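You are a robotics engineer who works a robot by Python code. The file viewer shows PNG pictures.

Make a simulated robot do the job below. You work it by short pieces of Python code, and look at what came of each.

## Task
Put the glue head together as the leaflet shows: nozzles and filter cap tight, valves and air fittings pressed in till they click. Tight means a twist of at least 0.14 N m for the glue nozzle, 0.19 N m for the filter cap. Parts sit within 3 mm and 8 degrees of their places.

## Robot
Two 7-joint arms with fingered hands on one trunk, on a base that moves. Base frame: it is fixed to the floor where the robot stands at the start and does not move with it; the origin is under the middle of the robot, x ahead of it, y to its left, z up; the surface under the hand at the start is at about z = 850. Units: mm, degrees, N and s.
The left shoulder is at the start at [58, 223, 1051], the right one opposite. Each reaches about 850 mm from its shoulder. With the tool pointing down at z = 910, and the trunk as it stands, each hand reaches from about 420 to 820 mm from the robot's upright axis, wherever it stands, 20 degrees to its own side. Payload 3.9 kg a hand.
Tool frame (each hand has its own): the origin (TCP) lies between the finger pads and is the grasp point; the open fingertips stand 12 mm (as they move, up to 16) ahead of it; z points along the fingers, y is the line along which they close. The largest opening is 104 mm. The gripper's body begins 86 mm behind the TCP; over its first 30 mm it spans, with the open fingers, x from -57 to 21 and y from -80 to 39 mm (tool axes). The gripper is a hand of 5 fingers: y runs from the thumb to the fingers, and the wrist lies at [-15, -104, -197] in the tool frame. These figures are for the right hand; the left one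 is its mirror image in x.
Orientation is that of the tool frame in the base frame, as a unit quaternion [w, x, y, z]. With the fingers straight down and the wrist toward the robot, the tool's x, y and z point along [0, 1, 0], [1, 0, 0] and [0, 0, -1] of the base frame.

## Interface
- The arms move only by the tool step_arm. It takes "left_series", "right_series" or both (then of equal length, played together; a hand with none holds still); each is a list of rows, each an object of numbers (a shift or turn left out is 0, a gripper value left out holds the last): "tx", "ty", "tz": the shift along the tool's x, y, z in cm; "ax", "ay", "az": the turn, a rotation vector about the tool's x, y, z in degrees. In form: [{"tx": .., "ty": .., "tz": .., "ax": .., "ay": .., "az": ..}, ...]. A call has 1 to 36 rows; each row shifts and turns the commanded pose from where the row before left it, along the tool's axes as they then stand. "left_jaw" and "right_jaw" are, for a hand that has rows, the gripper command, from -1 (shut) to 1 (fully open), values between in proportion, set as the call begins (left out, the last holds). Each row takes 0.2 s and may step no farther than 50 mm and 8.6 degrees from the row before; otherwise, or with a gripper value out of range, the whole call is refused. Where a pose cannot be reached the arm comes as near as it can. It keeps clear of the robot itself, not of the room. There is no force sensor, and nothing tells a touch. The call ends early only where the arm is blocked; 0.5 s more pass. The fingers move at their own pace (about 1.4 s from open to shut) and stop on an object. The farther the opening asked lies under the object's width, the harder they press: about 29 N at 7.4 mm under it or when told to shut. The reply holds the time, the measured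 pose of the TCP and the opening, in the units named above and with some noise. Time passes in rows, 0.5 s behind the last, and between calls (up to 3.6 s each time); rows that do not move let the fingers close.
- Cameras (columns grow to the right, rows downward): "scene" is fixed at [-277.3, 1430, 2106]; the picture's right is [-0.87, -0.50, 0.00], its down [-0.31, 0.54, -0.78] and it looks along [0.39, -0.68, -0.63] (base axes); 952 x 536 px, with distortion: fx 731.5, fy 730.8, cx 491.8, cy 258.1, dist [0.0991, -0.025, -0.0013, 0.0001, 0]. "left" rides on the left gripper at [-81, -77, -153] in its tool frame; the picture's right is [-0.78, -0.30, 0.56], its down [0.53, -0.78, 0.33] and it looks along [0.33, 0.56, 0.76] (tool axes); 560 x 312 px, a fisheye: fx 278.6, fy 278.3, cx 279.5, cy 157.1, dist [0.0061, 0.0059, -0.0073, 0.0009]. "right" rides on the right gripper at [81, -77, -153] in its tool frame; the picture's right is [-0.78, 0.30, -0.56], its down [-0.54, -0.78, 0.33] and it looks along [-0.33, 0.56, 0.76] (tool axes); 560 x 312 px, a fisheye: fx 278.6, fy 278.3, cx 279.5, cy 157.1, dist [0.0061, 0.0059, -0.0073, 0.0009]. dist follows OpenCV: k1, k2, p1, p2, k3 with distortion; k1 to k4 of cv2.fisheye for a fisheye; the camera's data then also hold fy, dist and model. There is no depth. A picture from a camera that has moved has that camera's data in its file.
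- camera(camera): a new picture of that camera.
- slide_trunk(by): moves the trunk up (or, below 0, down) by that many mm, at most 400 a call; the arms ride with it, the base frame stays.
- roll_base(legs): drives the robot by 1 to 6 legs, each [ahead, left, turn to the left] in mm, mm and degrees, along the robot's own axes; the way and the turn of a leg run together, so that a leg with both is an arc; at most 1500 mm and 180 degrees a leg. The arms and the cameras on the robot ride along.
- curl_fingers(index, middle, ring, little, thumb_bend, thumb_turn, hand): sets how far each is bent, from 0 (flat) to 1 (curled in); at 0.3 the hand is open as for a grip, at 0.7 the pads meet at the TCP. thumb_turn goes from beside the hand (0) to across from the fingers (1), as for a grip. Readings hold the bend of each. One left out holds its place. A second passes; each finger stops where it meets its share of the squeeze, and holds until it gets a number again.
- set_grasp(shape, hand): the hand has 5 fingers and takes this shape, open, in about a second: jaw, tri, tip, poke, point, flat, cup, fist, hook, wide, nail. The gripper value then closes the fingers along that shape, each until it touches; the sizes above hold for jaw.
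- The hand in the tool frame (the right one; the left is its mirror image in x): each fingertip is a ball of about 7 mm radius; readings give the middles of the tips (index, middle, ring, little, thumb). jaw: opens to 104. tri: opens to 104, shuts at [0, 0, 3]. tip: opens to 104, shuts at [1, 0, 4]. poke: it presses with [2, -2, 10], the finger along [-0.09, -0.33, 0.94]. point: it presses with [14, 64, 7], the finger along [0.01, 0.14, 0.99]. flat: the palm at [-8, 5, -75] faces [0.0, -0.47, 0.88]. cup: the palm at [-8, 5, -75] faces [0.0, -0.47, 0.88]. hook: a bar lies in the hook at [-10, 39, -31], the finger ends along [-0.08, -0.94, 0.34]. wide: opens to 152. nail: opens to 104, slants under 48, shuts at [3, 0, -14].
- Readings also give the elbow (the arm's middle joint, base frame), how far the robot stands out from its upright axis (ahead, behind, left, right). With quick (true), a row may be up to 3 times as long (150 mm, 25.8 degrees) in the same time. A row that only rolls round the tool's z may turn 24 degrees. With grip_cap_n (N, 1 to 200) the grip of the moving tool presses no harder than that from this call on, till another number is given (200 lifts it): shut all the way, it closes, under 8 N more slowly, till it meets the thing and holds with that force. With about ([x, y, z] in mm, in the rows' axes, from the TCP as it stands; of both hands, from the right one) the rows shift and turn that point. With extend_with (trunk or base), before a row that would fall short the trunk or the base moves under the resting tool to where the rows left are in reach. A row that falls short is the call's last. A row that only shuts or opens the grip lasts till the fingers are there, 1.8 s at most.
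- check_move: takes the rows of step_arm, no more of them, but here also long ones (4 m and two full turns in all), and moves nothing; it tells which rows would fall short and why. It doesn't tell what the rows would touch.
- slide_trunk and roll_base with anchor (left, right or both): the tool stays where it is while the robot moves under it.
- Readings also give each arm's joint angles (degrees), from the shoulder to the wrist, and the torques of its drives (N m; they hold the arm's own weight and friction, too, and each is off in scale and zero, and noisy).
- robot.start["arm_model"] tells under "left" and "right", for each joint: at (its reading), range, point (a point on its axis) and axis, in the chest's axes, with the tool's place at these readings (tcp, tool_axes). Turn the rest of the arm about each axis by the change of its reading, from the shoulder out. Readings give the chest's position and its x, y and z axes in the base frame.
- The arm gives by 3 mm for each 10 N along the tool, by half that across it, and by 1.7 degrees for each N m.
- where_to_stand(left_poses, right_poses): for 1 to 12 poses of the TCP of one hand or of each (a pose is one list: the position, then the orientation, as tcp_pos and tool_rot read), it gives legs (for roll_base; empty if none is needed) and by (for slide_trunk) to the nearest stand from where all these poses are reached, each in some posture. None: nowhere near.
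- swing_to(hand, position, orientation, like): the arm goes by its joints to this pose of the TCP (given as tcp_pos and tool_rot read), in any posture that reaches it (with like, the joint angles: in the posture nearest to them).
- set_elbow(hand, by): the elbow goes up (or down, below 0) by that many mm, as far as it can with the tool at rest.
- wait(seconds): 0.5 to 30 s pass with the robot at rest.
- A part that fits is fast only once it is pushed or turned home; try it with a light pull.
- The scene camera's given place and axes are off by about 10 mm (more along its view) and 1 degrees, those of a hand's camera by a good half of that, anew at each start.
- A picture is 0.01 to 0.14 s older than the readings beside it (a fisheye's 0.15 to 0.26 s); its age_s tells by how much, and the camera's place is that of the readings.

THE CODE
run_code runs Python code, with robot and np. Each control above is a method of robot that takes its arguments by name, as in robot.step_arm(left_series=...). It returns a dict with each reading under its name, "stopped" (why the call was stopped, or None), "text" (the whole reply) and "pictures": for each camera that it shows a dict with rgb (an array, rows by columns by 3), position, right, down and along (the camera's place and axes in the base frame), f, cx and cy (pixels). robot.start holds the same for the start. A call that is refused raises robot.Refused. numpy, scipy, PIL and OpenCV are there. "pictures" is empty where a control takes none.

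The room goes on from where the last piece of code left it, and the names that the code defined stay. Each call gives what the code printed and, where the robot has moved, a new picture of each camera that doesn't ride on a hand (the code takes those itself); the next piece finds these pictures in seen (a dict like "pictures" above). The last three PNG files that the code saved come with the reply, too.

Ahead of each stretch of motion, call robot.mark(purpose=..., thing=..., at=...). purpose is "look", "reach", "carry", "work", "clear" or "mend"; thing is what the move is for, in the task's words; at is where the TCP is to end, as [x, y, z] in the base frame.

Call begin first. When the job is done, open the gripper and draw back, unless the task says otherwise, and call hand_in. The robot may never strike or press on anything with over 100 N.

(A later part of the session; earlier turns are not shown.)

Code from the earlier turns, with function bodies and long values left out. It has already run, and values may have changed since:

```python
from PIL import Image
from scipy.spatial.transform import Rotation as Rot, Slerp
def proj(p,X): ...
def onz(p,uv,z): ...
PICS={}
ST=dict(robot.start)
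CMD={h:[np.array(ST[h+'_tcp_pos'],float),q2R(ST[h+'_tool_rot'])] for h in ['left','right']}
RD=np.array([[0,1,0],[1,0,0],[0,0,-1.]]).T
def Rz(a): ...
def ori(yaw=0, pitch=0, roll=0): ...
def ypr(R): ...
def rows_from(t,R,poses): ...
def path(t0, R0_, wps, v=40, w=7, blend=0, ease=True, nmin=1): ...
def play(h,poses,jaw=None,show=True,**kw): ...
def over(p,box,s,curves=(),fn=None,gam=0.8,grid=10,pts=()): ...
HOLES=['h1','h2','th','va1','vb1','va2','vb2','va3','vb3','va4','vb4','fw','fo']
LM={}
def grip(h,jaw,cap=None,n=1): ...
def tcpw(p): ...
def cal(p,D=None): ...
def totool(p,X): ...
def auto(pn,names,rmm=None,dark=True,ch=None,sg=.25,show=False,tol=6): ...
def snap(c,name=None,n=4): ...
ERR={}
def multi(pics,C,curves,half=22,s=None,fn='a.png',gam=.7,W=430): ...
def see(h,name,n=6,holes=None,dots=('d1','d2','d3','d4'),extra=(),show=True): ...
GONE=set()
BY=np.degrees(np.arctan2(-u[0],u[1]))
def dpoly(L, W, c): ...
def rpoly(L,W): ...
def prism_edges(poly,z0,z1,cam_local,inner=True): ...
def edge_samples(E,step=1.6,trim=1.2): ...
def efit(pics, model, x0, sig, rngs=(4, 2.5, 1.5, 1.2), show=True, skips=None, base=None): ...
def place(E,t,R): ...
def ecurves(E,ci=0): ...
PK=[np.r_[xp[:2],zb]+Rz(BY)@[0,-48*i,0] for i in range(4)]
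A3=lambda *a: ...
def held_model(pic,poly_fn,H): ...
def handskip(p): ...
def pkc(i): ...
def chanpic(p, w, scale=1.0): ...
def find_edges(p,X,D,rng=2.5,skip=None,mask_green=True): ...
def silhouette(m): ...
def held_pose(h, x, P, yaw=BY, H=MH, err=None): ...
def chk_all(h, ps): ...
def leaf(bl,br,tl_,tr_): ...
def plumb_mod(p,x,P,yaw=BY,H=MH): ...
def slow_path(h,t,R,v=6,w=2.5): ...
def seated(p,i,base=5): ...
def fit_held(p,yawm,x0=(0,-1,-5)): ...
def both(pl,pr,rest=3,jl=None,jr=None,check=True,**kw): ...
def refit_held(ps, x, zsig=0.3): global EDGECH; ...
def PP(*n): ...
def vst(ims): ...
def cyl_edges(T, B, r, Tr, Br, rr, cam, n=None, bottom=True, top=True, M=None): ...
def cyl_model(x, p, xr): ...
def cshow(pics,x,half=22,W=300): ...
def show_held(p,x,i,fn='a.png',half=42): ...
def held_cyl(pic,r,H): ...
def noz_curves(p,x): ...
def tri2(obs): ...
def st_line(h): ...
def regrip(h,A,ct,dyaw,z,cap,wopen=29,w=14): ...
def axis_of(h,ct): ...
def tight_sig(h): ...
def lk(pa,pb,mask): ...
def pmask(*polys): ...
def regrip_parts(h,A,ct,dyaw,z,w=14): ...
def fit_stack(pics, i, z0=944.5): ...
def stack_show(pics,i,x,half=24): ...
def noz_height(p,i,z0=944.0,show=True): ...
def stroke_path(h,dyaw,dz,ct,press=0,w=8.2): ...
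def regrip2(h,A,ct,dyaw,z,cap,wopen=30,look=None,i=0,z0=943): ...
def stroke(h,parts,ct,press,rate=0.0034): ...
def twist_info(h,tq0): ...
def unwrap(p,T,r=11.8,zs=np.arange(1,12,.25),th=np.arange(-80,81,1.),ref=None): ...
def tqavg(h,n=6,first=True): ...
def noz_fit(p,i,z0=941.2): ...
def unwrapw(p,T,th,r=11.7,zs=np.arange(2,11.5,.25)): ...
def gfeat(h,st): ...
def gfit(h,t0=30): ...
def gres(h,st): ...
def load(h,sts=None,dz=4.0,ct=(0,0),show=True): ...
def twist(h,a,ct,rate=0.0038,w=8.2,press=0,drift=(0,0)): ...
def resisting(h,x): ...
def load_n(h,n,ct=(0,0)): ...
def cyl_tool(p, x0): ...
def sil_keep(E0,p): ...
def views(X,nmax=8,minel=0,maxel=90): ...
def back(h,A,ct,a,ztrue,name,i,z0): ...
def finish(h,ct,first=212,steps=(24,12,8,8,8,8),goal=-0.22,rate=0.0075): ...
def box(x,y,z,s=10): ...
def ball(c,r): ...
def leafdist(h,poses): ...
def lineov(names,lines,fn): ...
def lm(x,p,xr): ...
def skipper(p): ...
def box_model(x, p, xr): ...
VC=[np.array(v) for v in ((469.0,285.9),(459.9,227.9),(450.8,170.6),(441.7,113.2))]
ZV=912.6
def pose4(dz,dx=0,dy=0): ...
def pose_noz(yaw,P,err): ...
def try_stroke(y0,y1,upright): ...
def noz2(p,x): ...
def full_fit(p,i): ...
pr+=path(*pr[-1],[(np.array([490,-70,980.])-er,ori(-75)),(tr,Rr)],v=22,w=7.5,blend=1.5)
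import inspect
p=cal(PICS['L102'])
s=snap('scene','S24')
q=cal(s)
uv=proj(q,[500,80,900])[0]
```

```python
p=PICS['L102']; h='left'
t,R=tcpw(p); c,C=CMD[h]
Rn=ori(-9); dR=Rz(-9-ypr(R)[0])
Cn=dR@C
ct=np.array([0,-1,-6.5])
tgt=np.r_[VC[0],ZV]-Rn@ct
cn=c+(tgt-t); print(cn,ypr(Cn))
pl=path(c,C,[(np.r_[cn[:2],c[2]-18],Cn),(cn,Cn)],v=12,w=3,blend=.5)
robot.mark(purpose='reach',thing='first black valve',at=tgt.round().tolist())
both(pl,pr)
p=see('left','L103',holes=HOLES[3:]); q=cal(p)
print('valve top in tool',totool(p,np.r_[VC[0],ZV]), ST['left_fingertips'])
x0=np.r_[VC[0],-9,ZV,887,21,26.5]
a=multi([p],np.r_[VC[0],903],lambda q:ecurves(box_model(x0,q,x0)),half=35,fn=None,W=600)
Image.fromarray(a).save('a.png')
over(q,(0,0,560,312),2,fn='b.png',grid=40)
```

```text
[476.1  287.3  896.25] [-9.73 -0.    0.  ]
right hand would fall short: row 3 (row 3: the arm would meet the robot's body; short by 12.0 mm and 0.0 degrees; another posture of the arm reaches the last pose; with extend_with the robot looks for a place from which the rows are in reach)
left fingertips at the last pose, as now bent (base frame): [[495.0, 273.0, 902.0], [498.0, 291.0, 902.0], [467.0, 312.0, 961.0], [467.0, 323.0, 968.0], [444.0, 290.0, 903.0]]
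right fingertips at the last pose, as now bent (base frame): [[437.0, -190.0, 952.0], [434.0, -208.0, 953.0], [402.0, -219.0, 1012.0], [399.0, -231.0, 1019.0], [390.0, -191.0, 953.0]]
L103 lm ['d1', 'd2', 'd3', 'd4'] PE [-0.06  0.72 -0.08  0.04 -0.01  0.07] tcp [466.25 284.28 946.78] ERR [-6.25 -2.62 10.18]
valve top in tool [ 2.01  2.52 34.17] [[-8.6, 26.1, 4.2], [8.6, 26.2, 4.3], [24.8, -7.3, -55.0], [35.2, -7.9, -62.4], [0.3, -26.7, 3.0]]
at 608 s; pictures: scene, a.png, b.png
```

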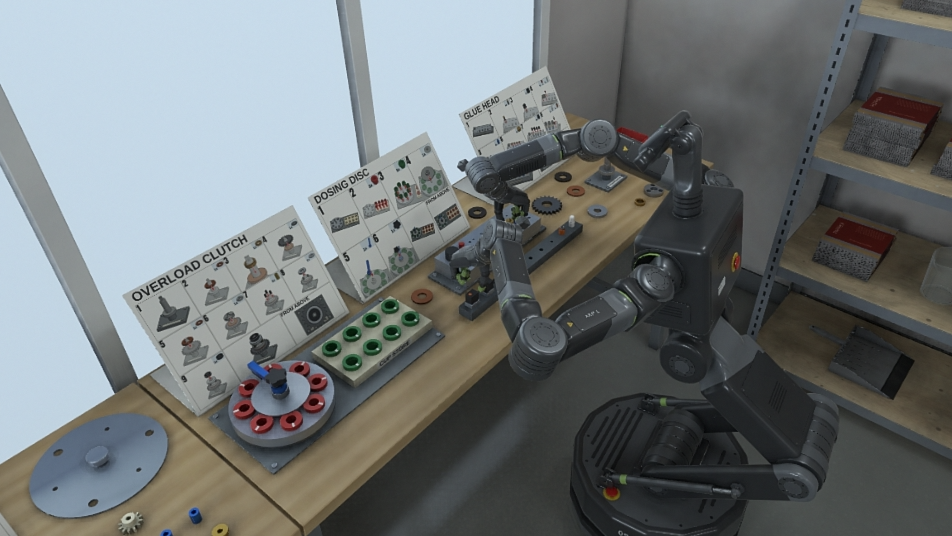

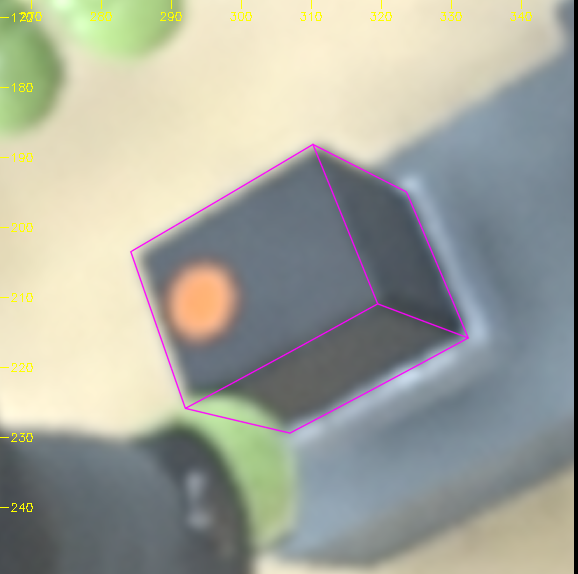

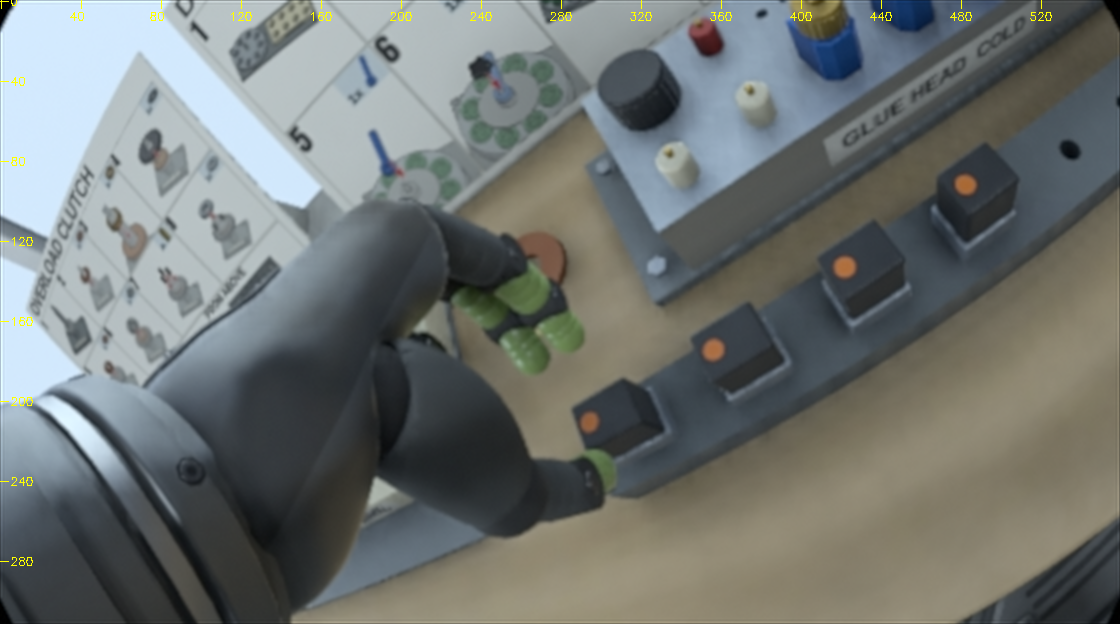

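```python
print(robot.check_move(right_series=rows_from(*CMD['right'],pr))['text'])
print(robot.check_move(left_series=rows_from(*CMD['left'],pl))['text'])
n=len(pr); pl2=pl+[pl[-1]]*(n-len(pl))
print(robot.check_move(left_series=rows_from(*CMD['left'],pl2),right_series=rows_from(*CMD['right'],pr))['text'])
for t,R in pr: print(t.round(0),ypr(R).round(0))
print(ST['right_joint angles'],ST['right_elbow'] if 'right_elbow' in ST else [k for k in ST])
```

```text
right hand would fall short: row 3 (row 3: the arm would meet the robot's body; short by 12.0 mm and 0.0 degrees; another posture of the arm reaches the last pose; with extend_with the robot looks for a place from which the rows are in reach)
right fingertips at the last pose, as now bent (base frame): [[437.0, -190.0, 952.0], [434.0, -208.0, 953.0], [402.0, -219.0, 1012.0], [399.0, -231.0, 1019.0], [390.0, -191.0, 953.0]]
every row is in reach
left fingertips at the last pose, as now bent (base frame): [[495.0, 273.0, 902.0], [498.0, 291.0, 902.0], [467.0, 312.0, 961.0], [467.0, 323.0, 968.0], [444.0, 290.0, 903.0]]
right hand would fall short: row 3 (row 3: the arm would meet the robot's body; short by 12.0 mm and 0.0 degrees; another posture of the arm reaches the last pose; with extend_with the robot looks for a place from which the rows are in reach)
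left fingertips at the last pose, as now bent (base frame): [[495.0, 273.0, 902.0], [498.0, 291.0, 902.0], [467.0, 312.0, 961.0], [467.0, 323.0, 968.0], [444.0, 290.0, 903.0]]
right fingertips at the last pose, as now bent (base frame): [[437.0, -190.0, 952.0], [434.0, -208.0, 953.0], [402.0, -219.0, 1012.0], [399.0, -231.0, 1019.0], [390.0, -191.0, 953.0]]
[520.  11. 937.] [-111.   -0.    0.]
[520.  11. 955.] [-111.   -0.    0.]
[520.  11. 967.] [-111.   -0.    0.]
[517.   2. 968.] [-107.   -0.    0.]
[511. -13. 969.] [-100.   -0.    0.]
[504. -29. 970.] [-92.  -0.   0.]
[498. -45. 971.] [-85.  -0.   0.]
[491. -60. 971.] [-77.  -0.   0.]
[484. -75. 970.] [-70.  -0.   0.]
[475. -90. 967.] [-63.  -0.   0.]
[ 466. -104.  964.] [-55.  -0.   0.]
[ 457. -118.  962.] [-48.  -0.   0.]
[ 448. -132.  959.] [-41.  -0.   0.]
[ 439. -146.  956.] [-33.  -0.   0.]
[ 430. -161.  953.] [-26.  -0.   0.]
[ 420. -175.  950.] [-18.  -0.   0.]
[ 413. -186.  948.] [-13.  -0.   0.]
[ 410. -191.  947.] [-10.  -0.   0.]
[126.5, -16.0, -125.1, 48.5, 125.5, -114.8, 159.8] [340.8, -119.2, 1177.7]
at 608 s; pictures: scene
```

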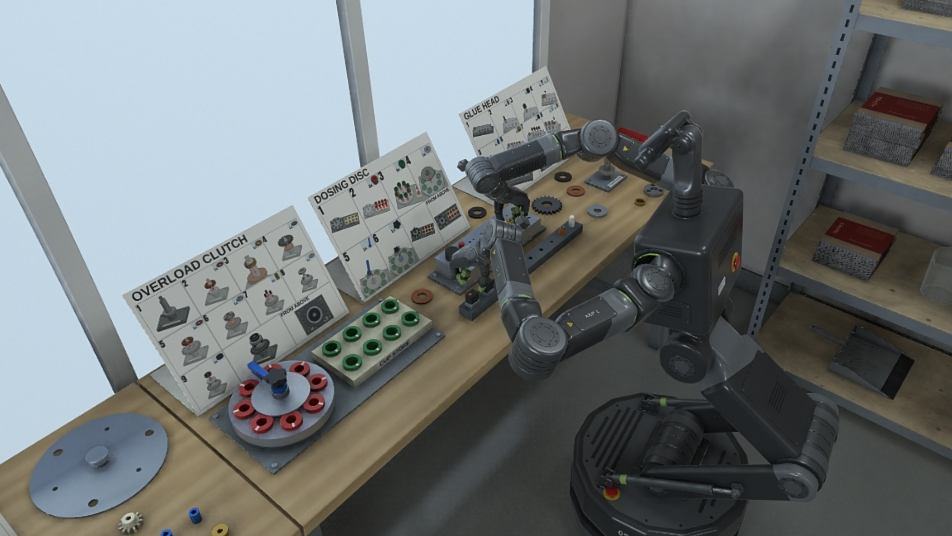

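```python
c,C=CMD['right']
def mk(y1,up=36):
    a=path(c,C,[(c+[0,0,up],ori(y1))],v=12,w=7.5,ease=False); a[0]=(c+(a[0][0]-c)*.6,a[0][1])
    b=path(*a[-1],[(np.array([490,-66,971.]),ori(-65)),(np.array([410,-191,947.]),ori(-10))],v=30,w=7.5,blend=1.5)
    return a+b
for y1 in (-105,-98,-90):
    p2=mk(y1); print(y1,len(p2),robot.check_move(right_series=rows_from(*CMD['right'],p2))['text'].split('\n')[0])
```

```text
-105 17 every row is in reach
-98 17 every row is in reach
-90 15 every row is in reach
at 608 s; pictures: scene
```

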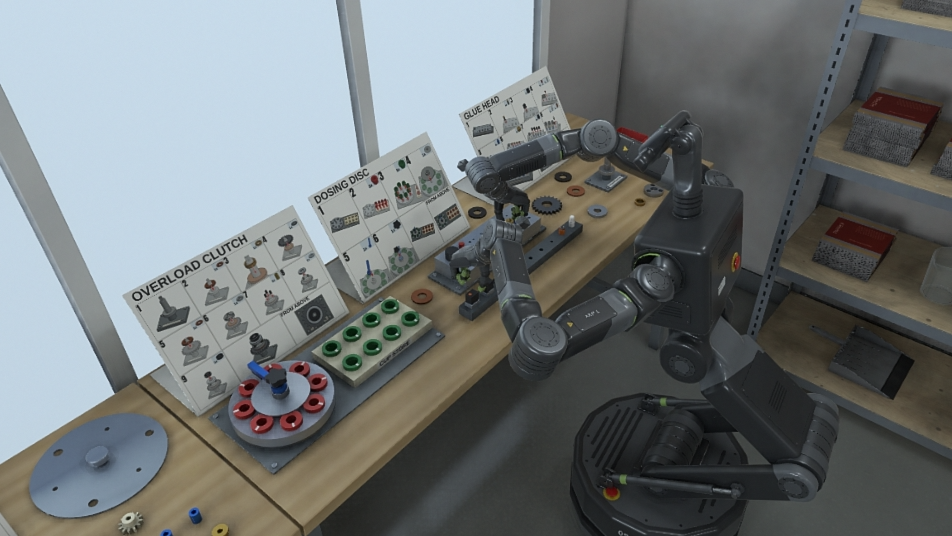

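```python
pr=mk(-98)
p=PICS['L103']; h='left'
t,R=tcpw(p); t=0.5*(t+tcpw(PICS['L102'])[0]); c,C=CMD[h]
Rn=ori(-9); Cn=Rz(-9-ypr(R)[0])@C
tgt=np.r_[VC[0],ZV]-Rn@np.array([0,-1,-6.5])
cn=c+(tgt-t)
pl=path(c,C,[(np.r_[cn[:2],c[2]-18],Cn),(cn,Cn)],v=12,w=3,blend=.5)
robot.mark(purpose='reach',thing='first black valve',at=tgt.round().tolist())
ok=both(pl,pr)
if ok:
    p=see('left','L104',holes=HOLES[3:]); q=cal(p)
    print('valve top in tool',totool(p,np.r_[VC[0],ZV]), ST['left_fingertips'])
    x0=np.r_[VC[0],-9,ZV,887,21,26.5]
    a=multi([p],np.r_[VC[0],903],lambda q:ecurves(box_model(x0,q,x0)),half=35,fn=None,W=600)
    Image.fromarray(a).save('a.png')
    over(q,(0,0,560,312),2,fn='b.png',grid=40)
    r=snap('right','R78'); over(cal(r),(0,0,560,312),2,fn='c.png',grid=40)
```

```text
[613.0] left tcp [470.9 285.9 906.4] ypr [-8.92 -0.16 -0.01] err [-5.27 -1.93 10.32] rerr [0.01 0.16 0.82] w 36.3 stopped None
    q [121.9, 74.6, -103.0, 124.7, 74.0, -66.1, 45.5] tq [9.11, -3.46, 6.67, -1.04, -0.38, 0.48, 0.03]
[613.0] right tcp [ 412.3 -196.4  956.3] ypr [-9.17 -0.01  0.16] err [ 2.3 -5.4  9.3] rerr [ 0.16 -0.01  0.83] w 32.7 stopped None
    q [144.8, 55.1, -114.1, 136.8, 79.5, -79.9, 89.7] tq [9.81, -3.8, 4.9, -2.46, -0.67, 0.02, 0.05]
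L104 lm ['d1', 'd2', 'd3', 'd4'] PE [-0.74 -1.27  0.36  0.04 -0.01  0.04] tcp [469.43 284.68 907.55] ERR [-6.74 -3.15 11.47]
valve top in tool [ 1.14 -0.61 -5.05] [[-8.6, 26.1, 4.2], [8.6, 26.2, 4.3], [24.8, -7.3, -55.0], [35.2, -7.9, -62.4], [0.3, -26.7, 3.0]]
at 613 s; pictures: scene, a.png, b.png, c.png
```

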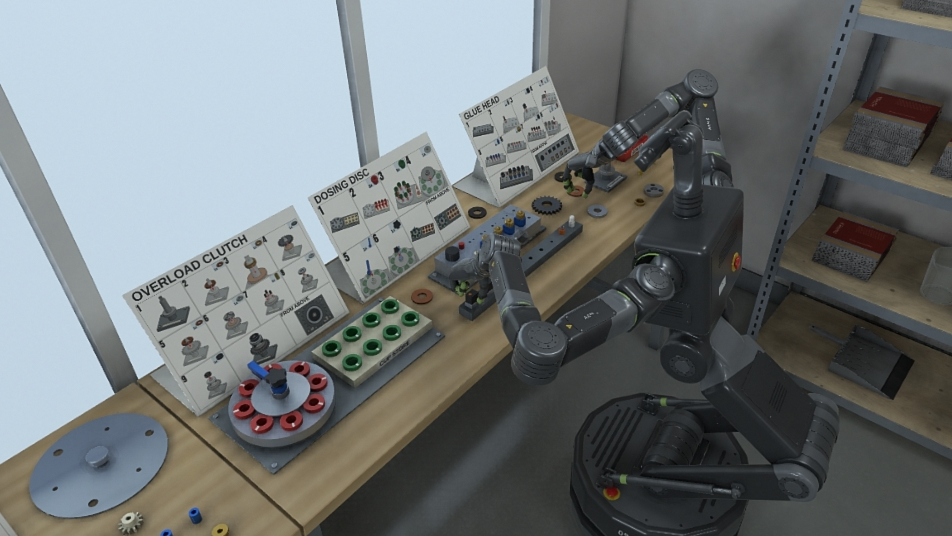

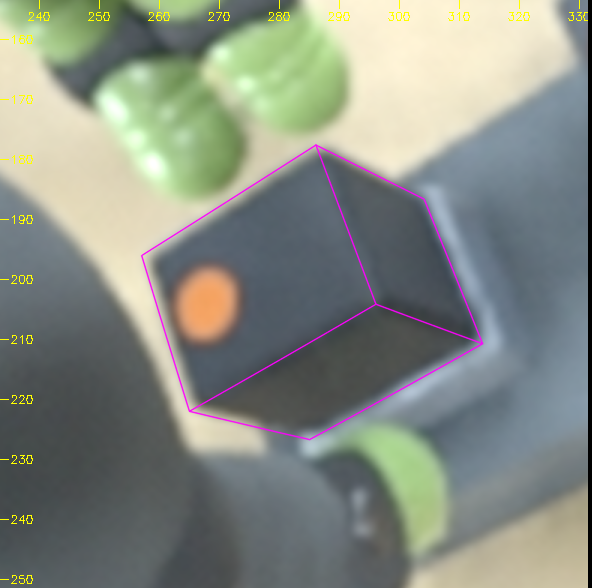

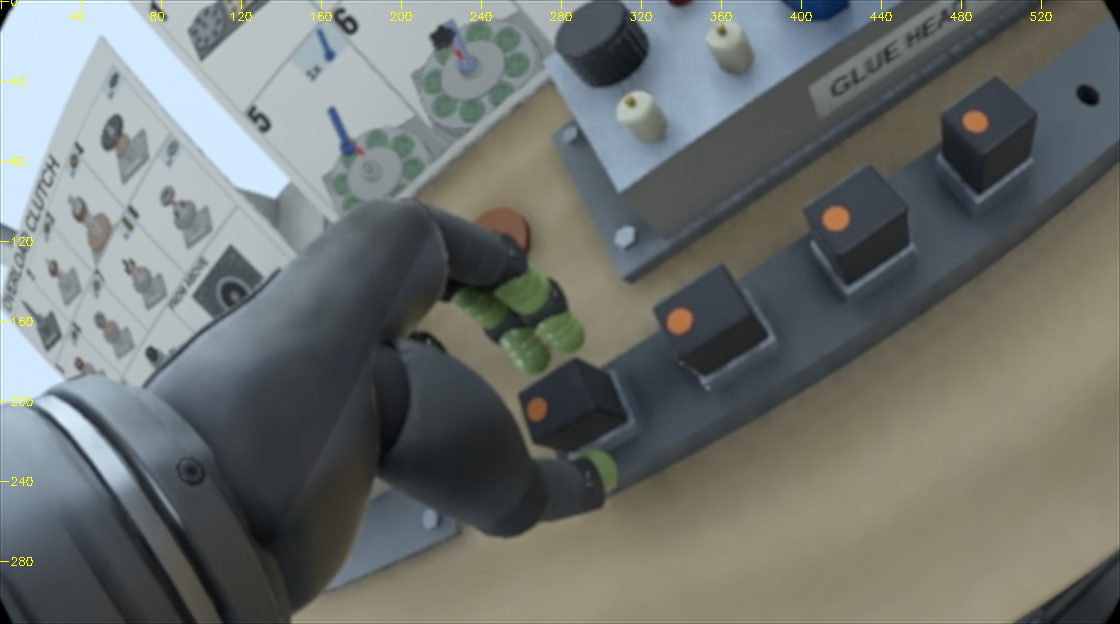

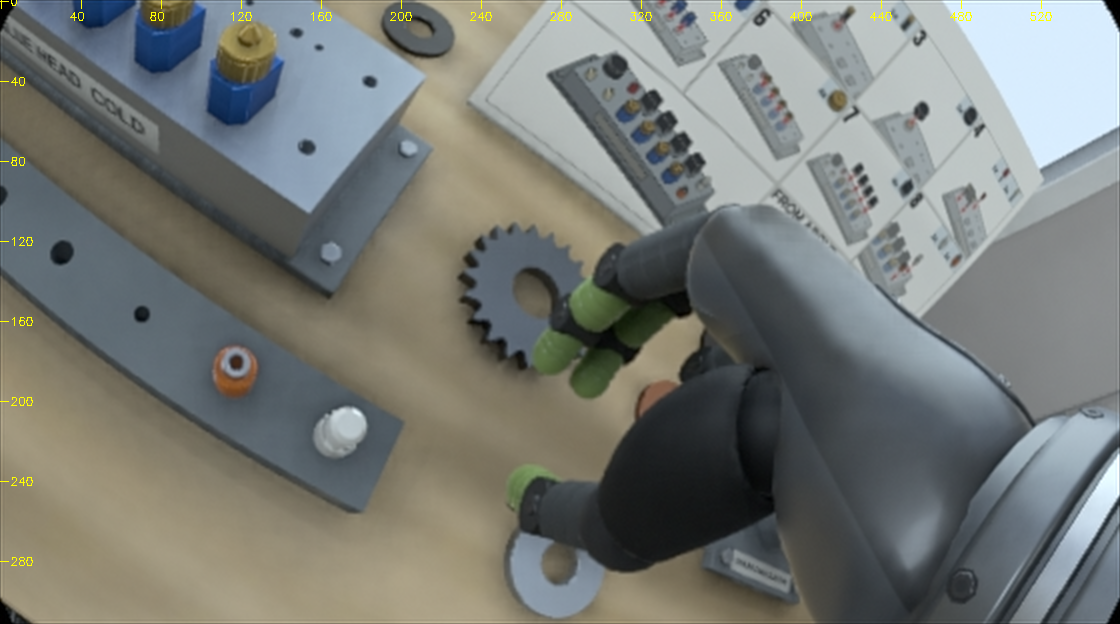

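```python
robot.mark(purpose='reach',thing='first black valve',at=[469,286,907])
grip('left',12/52-1,cap=16,n=1)
p=see('left','L105',holes=HOLES[3:]); q=cal(p)
print('valve top in tool',totool(p,np.r_[VC[0],ZV]), ST['left_fingertips'])
m,fr=held_model(p,rpoly(21,26.5),25.6)
x0=np.r_[totool(p,np.r_[VC[0],ZV]),0,0,0]
a=multi([p],np.r_[VC[0],903],lambda q:ecurves(m(x0,q,x0)),half=30,fn=None,W=600)
Image.fromarray(a).save('a.png'); load('left')
```

```text
[614.3] grip left 17.1 [[-8.9, 15.2, 3.6], [8.2, 15.4, 3.3], [-1.2, -17.0, 1.9]] None
L105 lm ['d2', 'd3', 'd4'] PE [-0.45 -1.44 -0.16 -0.    0.    0.  ] tcp [469.73 284.6  906.93] ERR [-6.44 -3.24 10.84]
valve top in tool [ 1.18 -0.92 -5.67] [[-8.9, 15.2, 3.6], [8.2, 15.4, 3.3], [25.4, -6.8, -61.0], [35.8, -8.0, -65.7], [-1.2, -17.0, 1.9]]
   t 614.3 yaw -9 F_tool [ 0.1 -0.2 -1.4] Mz 0.017 +- 0.055 thumb [-1.2, -17.0, 1.9]
at 614 s; pictures: scene, a.png
```

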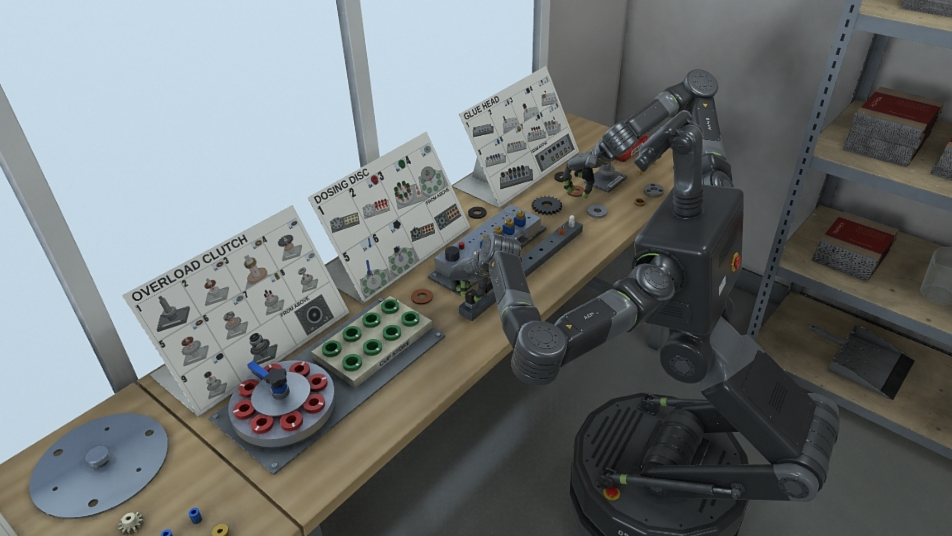

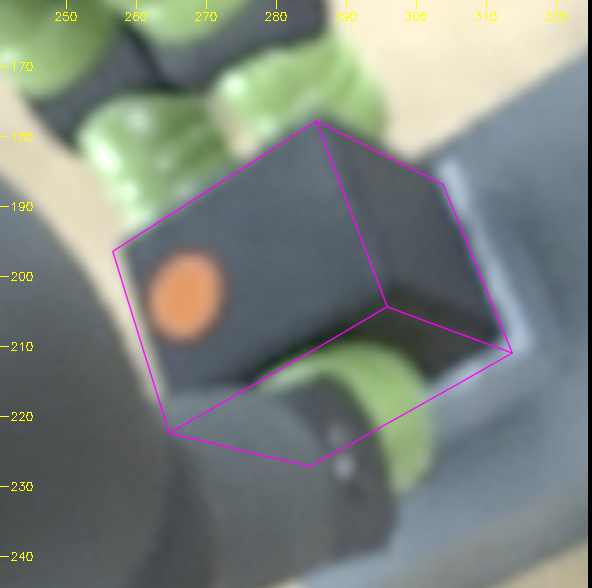

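```python
robot.mark(purpose='carry',thing='first black valve',at=[470,285,962])
c,C=CMD['left']
ps=[(c+[0,0,z],C) for z in (3,9,18,30,43,52,55)]
play('left',ps+[ps[-1]]*3)
GONE.add('d1')
p=see('left','L106',holes=HOLES[3:]); q=cal(p)
m,fr=held_model(p,rpoly(21,26.5),25.6)
x0=np.r_[1.2,-0.3,-5.7,0,0,0]
over(q,(240,160,380,260),8,fn='a.png')
over(q,(0,0,560,312),2,fn='b.png',grid=40)
load('left')
s=snap('scene','S25'); qs=cal(s); uv=proj(qs,[470,285,920])[0]
over(qs,(uv[0]-35,uv[1]-30,uv[0]+35,uv[1]+30),12,fn='c.png')
```

```text
[616.5] left tcp [470.1 286.1 961.5] ypr [-8.92 -0.16 -0.01] err [-6.07 -1.73 10.42] rerr [0.01 0.16 0.82] w 17.6 stopped None
    q [129.2, 72.7, -100.8, 121.7, 82.1, -72.0, 42.5] tq [8.95, -4.25, 6.71, -1.99, -0.44, 0.6, -0.03]
L106 lm ['va1', 'vb1', 'd2', 'd3', 'd4'] PE [ 0.1  -1.02  0.26 -0.03 -0.02  0.06] tcp [469.98 284.57 961.29] ERR [-6.19 -3.26 10.21]
   t 616.5 yaw -9 F_tool [-0.   0.2 -0.3] Mz -0.022 +- 0.055 thumb [-0.1, -16.3, 3.3]
at 617 s; pictures: scene, a.png, b.png, c.png
```

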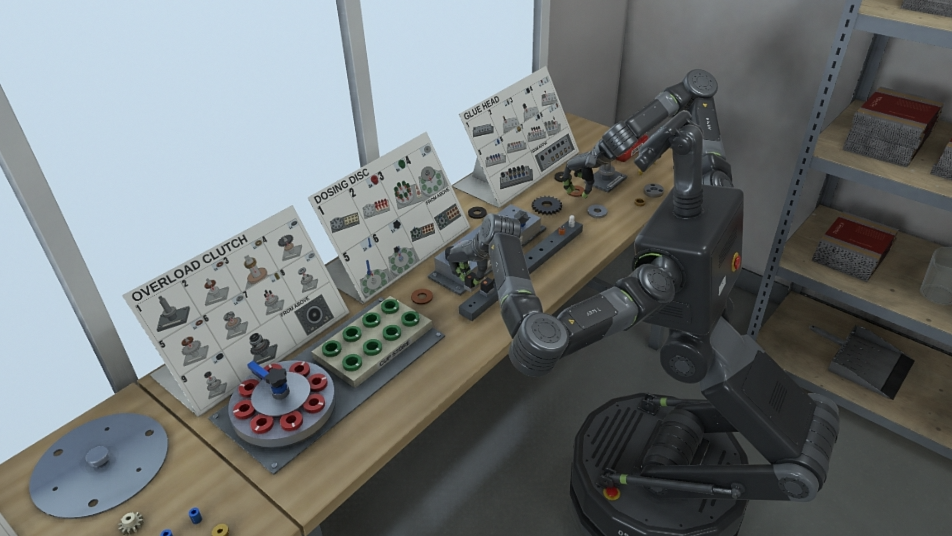

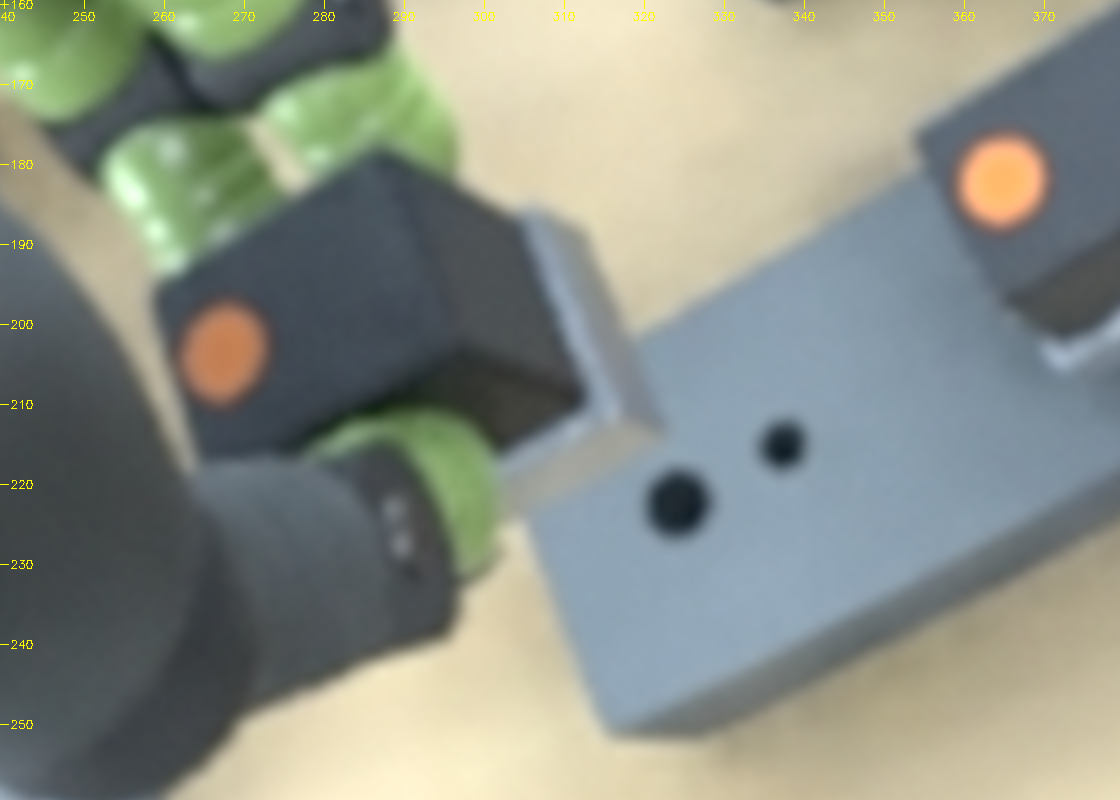

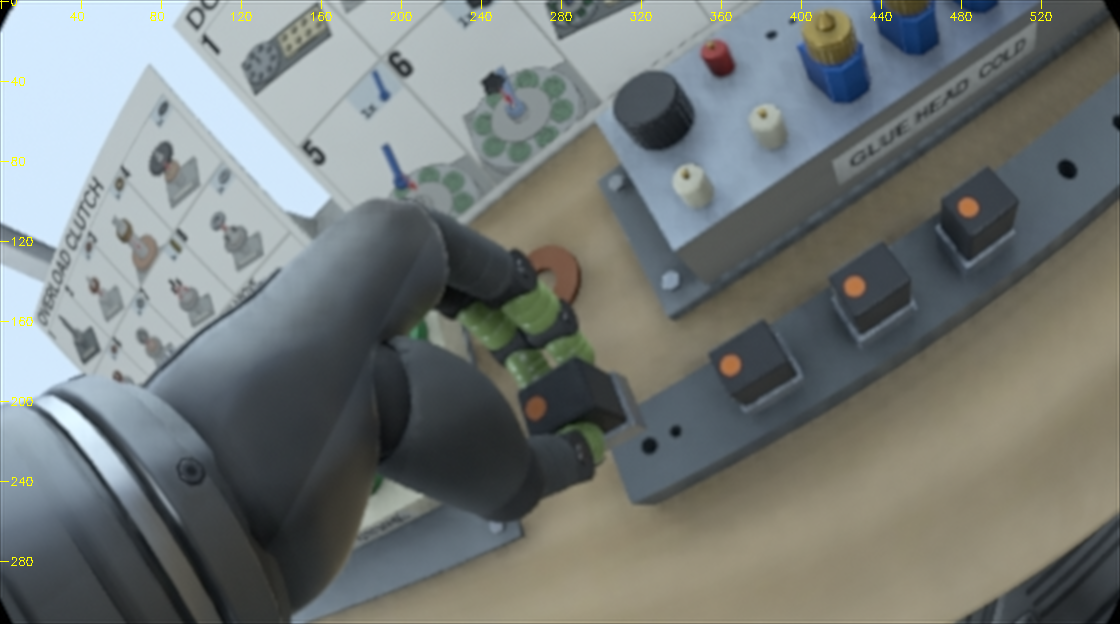

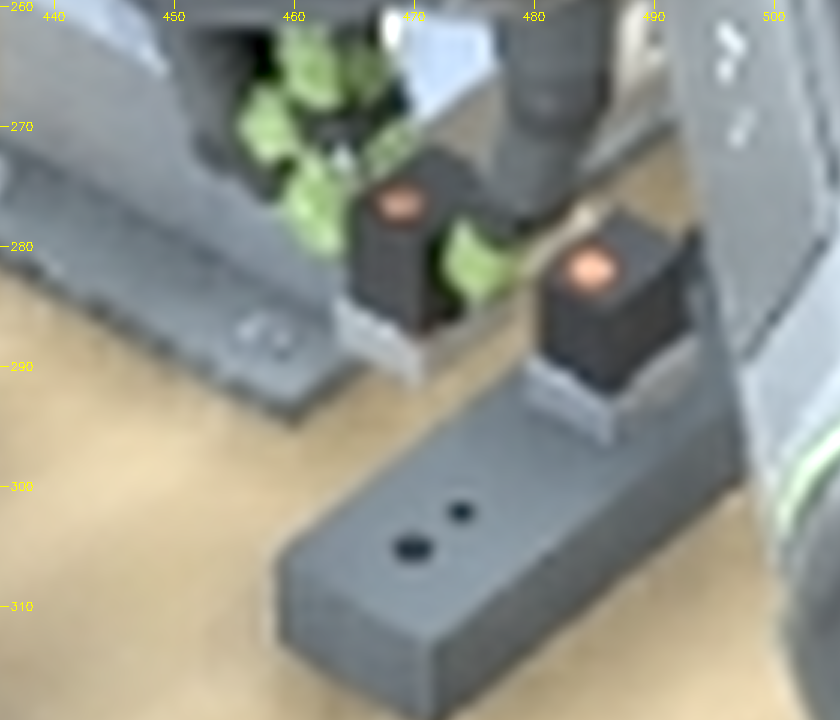

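```python
p=PICS['L106']; q=cal(p)
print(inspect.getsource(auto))
def blob(p,uv,r=6):
    g=p.get('rgbf',p['rgb']).astype(float).mean(2); u0,v0=int(round(uv[0])),int(round(uv[1])); w=g[v0-r:v0+r+1,u0-r:u0+r+1]
    bg=np.median(np.r_[w[0],w[-1],w[:,0],w[:,-1]]); d=np.clip(bg-w-.15*(bg-w.min()),0,None); V,U=np.mgrid[v0-r:v0+r+1,u0-r:u0+r+1]
    return np.array([(d*U).sum(),(d*V).sum()])/d.sum(), np.sqrt((w<(bg+w.min())/2).sum()/np.pi)
A,ra=blob(p,(324.2,222.3)); B,rb=blob(p,(337.2,215.1),5); print(A,ra,B,rb)
for z in (874,875,876,878):
    a=onz(q,A,z); b=onz(q,B,z); print(z,a,b,np.linalg.norm(a-b),'rel',Rz(9)[:2,:2]@(a[:2]-VC[0]),Rz(9)[:2,:2]@(b[:2]-VC[0]), 'r',ra*np.linalg.norm(a-q['position'])/278.6,rb*np.linalg.norm(a-q['position'])/278.6)
def valve_model(pic,D=21,L=26.5,H1=25.6,D2=24,L2=29.5,H2=37.6):
    t,R=tcpw(pic)
    def fr(x): return t+R@x[:3], R@Rot.from_rotvec(np.radians([x[4],x[5],0])).as_matrix()@RD.T@Rz(x[3])
    def m(x,p,xr):
        o,M=fr(x); orf,Mr=fr(xr); cl=Mr.T@(p['position']-orf)
        return place(prism_edges(rpoly(D,L),-H1,0,cl)+prism_edges(rpoly(D2,L2),-H2,-H1,cl),o,M)
    return m
m=valve_model(p); x0=np.r_[0.9,0.6,-5.7,0,0,0]
over(q,(245,165,335,240),12,curves=ecurves(m(x0,q,x0)),fn='a.png')
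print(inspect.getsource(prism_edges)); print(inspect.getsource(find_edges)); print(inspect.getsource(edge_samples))
```

```text
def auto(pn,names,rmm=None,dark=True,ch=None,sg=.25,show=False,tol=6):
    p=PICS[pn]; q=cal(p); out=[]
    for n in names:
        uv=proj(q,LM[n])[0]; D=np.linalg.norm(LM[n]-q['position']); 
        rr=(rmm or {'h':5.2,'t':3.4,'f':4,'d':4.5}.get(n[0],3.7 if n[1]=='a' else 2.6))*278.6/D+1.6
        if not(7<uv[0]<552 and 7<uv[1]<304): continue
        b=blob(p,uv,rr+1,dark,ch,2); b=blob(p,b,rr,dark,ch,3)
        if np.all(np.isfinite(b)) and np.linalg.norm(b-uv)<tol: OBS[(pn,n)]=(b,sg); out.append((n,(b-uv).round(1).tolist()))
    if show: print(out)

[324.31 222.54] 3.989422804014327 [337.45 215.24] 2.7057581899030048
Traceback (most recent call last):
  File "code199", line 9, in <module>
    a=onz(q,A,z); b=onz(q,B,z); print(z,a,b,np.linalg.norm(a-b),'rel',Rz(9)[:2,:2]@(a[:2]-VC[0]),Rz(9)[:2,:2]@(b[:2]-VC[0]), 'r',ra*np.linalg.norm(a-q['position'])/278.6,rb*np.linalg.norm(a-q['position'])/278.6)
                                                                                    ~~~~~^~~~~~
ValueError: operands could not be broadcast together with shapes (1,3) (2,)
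at 617 s; pictures: none, as the robot has not moved
```

```python
import linecache, ast
blob_simple=blob
found=[]
for k,v in list(linecache.cache.items()):
    if k.startswith('code') and len(v)>2:
        src=''.join(v[2])
        if 'def blob(' in src:
            for node in ast.parse(src).body:
                if isinstance(node,ast.FunctionDef) and node.name=='blob': found.append((int(k[4:]),ast.get_source_segment(src,node)))
found.sort(); 
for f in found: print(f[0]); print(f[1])
```

```text
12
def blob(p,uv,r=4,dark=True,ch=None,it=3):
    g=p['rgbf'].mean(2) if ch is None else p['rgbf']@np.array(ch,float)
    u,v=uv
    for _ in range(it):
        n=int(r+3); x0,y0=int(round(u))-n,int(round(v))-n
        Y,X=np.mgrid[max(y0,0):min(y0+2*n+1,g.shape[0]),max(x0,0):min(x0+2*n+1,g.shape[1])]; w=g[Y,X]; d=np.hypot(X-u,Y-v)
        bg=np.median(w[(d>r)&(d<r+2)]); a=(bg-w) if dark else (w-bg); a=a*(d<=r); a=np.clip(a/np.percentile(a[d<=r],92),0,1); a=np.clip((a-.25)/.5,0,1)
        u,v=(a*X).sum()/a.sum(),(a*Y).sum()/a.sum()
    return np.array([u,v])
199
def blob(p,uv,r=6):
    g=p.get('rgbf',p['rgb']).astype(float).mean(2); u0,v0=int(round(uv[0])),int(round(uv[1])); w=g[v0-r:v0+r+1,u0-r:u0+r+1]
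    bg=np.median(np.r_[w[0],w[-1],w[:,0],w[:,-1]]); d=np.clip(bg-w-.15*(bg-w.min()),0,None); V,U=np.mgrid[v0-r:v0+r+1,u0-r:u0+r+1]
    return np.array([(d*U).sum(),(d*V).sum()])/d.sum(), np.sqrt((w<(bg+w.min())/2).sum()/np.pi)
at 617 s; pictures: none, as the robot has not moved
```

```python
exec(found[0][1])
p=PICS['L106']; q=cal(p)
A=blob(p,(324.2,222.3),5.5); B=blob(p,(337.2,215.1),4.3)
for z in (874,875,876,878):
    a=onz(q,A,z)[0]; b=onz(q,B,z)[0]; print(z,a,b,np.linalg.norm(a-b),'rel',Rz(9)[:2,:2]@(a[:2]-VC[0]),Rz(9)[:2,:2]@(b[:2]-VC[0]), 'r',ra*np.linalg.norm(a-q['position'])/278.6,rb*np.linalg.norm(a-q['position'])/278.6)
def valve_model(pic,D=21,L=26.5,H1=25.6,D2=24,L2=29.5,H2=37.6):
    t,R=tcpw(pic)
    def fr(x): return t+R@x[:3], R@Rot.from_rotvec(np.radians([x[4],x[5],0])).as_matrix()@RD.T@Rz(x[3])
    def m(x,p,xr):
        o,M=fr(x); orf,Mr=fr(xr); cl=Mr.T@(p['position']-orf)
        return place(prism_edges(rpoly(D,L),-H1,0,cl)+prism_edges(rpoly(D2,L2),-H2,-H1,cl),o,M)
    return m
m=valve_model(p); x0=np.r_[0.9,0.6,-5.7,0,0,0]
over(q,(245,165,335,240),12,curves=ecurves(m(x0,q,x0)),fn='a.png')
```

```text
874 [470.35 292.25 874.  ] [468.02 277.35 874.  ] 15.075137212741321 rel [0.34 6.48] [ 0.37 -8.59] r 3.901039986042058 2.6458140462703623
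875 [469.97 291.95 875.  ] [467.65 277.12 875.  ] 15.013659742212953 rel [0.01 6.13] [ 0.04 -8.89] r 3.8851312704272294 2.6350242303796163
876 [469.59 291.65 876.  ] [467.28 276.88 876.  ] 14.952182271684512 rel [-0.32  5.77] [-0.29 -9.18] r 3.869222554812401 2.62423441448887
878 [468.83 291.05 878.  ] [466.53 276.4  878.  ] 14.82922733062776 rel [-0.98  5.06] [-0.95 -9.77] r 3.837405123582744 2.602654782707377
at 617 s; pictures: a.png
```

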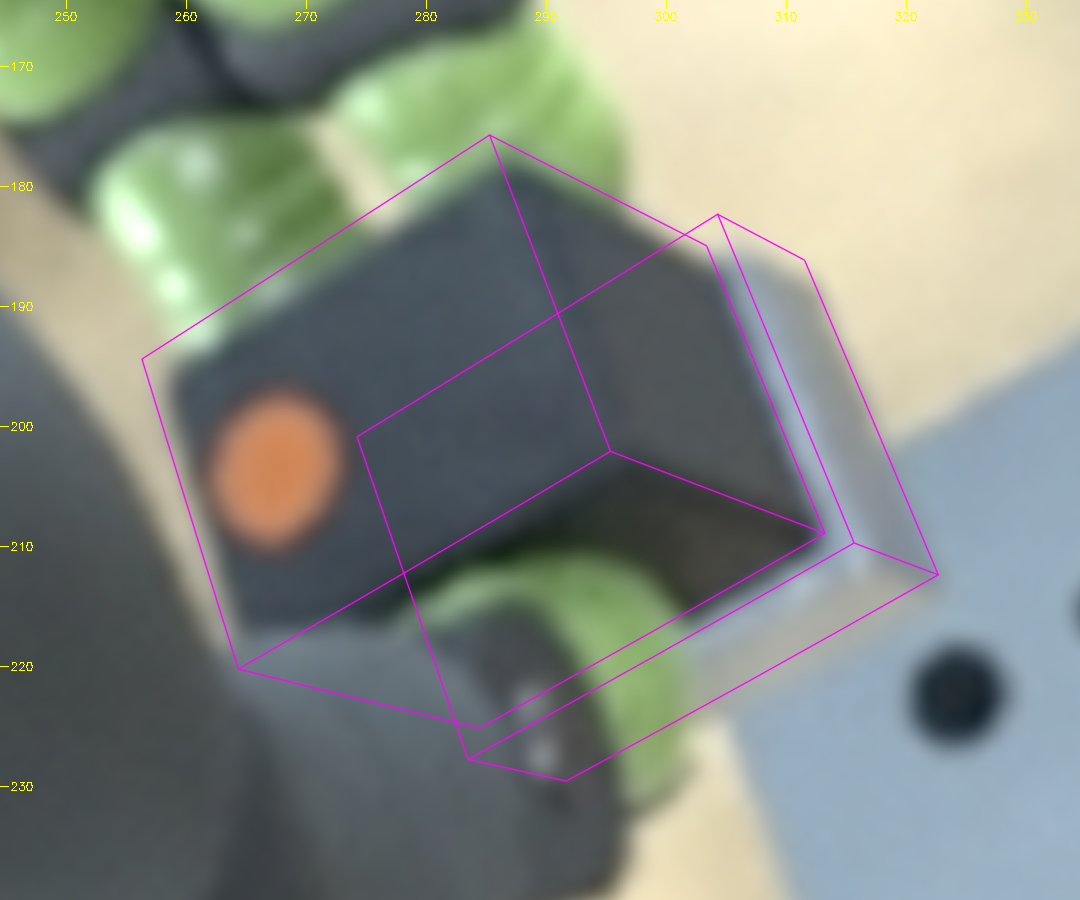

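```python
def valve_edges(dm,dmr,cl):
    # dm: D,L,H1,D2,L2,H2 ; local frame: top centre, z up
    E=[]
    def part(D,L,z1,z0,Dr,Lr,top_all):
        P=rpoly(D,L); Pr=rpoly(Dr,Lr); n=4; vis=[]
        for i in range(n):
            a,b=Pr[i],Pr[(i+1)%n]; nr=np.array([b[1]-a[1],a[0]-b[0]]); vis.append(nr@(cl[:2]-a)/np.linalg.norm(nr)>0.1*np.linalg.norm(cl[:2]-a))
        for i in range(n):
            a,b=P[i],P[(i+1)%n]
            if top_all: E.append(('t',np.r_[a,z1],np.r_[b,z1]))
            if vis[i]: E.append(('b',np.r_[a,z0],np.r_[b,z0]))
            if vis[i]!=vis[i-1] or (top_all and vis[i]): E.append(('v',np.r_[a,z0],np.r_[a,z1]))
    part(dm[0],dm[1],0,-dm[2],dmr[0],dmr[1],True); part(dm[3],dm[4],-dm[2],-dm[5],dmr[3],dmr[4],False)
    return E
def vworld(x,p,xr):   # x,y,ztop,yaw,dims(6)
    cl=Rz(xr[3]).T@(p['position']-xr[:3]); return place(valve_edges(x[4:],xr[4:],cl),x[:3],Rz(x[3]))
res=[]; ims=[]
for i,pics in ((0,['L102','L103','L104']),(1,['L102','L103','L104','L105','L106']),(2,['L102','L103','L104','L105','L106'])):
    x0=np.r_[VC[i],ZV,-9,20.4,25.8,25.6,23.5,29,37.6]
    x,n=efit(PP(*pics),vworld,x0,[1,1,.3,1,1,1,1,1,1,.5],rngs=(2,1.5,1.2)); res.append(x)
    ims.append(multi(PP(pics[0],pics[2]),np.r_[x[:2],895],lambda q:ecurves(vworld(x,q,x)),half=27,fn=None,W=480))
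Image.fromarray(vst(ims)).save('a.png')
```

```text
fit [469.52 285.89 911.35  -8.76  20.32  26.55  25.38  23.41  28.9   37.54] n 364 inl 341
fit [460.34 227.68 910.76  -8.36  20.28  26.81  25.09  23.98  29.54  35.51] n 730 inl 590
fit [451.02 170.5  911.    -8.85  20.03  27.08  25.01  24.39  29.72  34.11] n 739 inl 634
at 617 s; pictures: a.png
```

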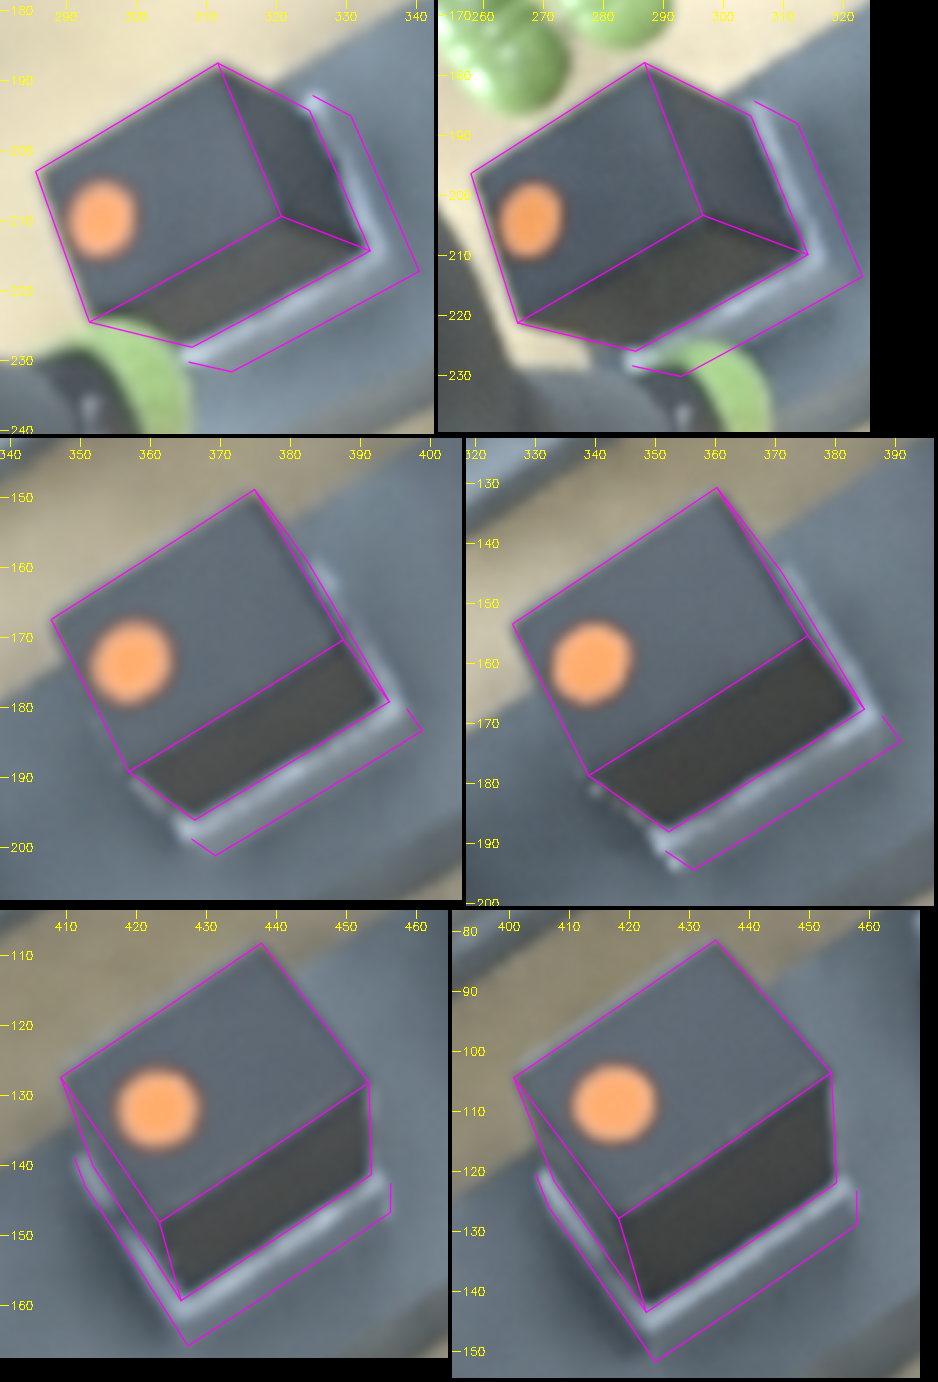

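```python
for i in range(4):
    pk=np.array(PK[i])[:2]; print(i,Rz(-BY)[:2,:2]@(LM[f'va{i+1}'][:2]-pk),Rz(-BY)[:2,:2]@(LM[f'vb{i+1}'][:2]-pk))
DM=np.r_[20.2,26.6,25.2,23.8,29.3,36.2]
def vheld(pic,dm=DM):
    t,R=tcpw(pic)
    def fr(x): return t+R@x[:3], R@Rot.from_rotvec(np.radians([x[4],x[5],0])).as_matrix()@RD.T@Rz(x[3])
    def m(x,p,xr):
        o,M=fr(x); orf,Mr=fr(xr); return place(valve_edges(dm,dm,Mr.T@(p['position']-orf)),o,M)
    return m,fr
thumb_skip=lambda uv:(uv[:,1]>209)&(uv[:,0]<304)&(uv[:,1]>216-(uv[:,0]-276)*.45)|((uv[:,1]>214)&(uv[:,0]<280))
def vfit(pic,x0,sig=(1,1,.5,2,2,2),show=True,rngs=(2,1.5,1.2)):
    m,fr=vheld(pic); x,n=efit([pic],m,x0,sig,rngs=rngs,skips=[thumb_skip],show=show); return x,m,fr
p=PICS['L106']
print('top in tool before the grip',totool(PICS['L104'],res[0][:3]),'gripped',totool(PICS['L105'],res[0][:3]))
x,m,fr=vfit(p,np.r_[1,0,-4.2,0,0,0]); XV=x
q=cal(p); over(q,(245,165,335,240),12,curves=ecurves(m(x,q,x)),fn='a.png')
o,M=fr(x); print(o,M[:,2],np.degrees(np.arctan2(M[1,0],M[0,0])), o-M[:,2]*36.2)
```

```text
0 [54.87  7.08] [54.88 -7.95]
1 [54.87  7.14] [54.85 -7.91]
2 [54.83  7.22] [54.79 -7.79]
3 [54.87  7.24] [54.93 -7.82]
top in tool before the grip [ 1.21 -0.09 -3.8 ] gripped [ 1.24 -0.4  -4.43]
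fit [ 0.87  0.2  -4.49  1.22  1.89 -0.16] n 86 inl 74
[470.31 285.41 965.78] [ 0.03 -0.    1.  ] -7.564244086882853 [469.11 285.46 929.6 ]
at 617 s; pictures: a.png
```

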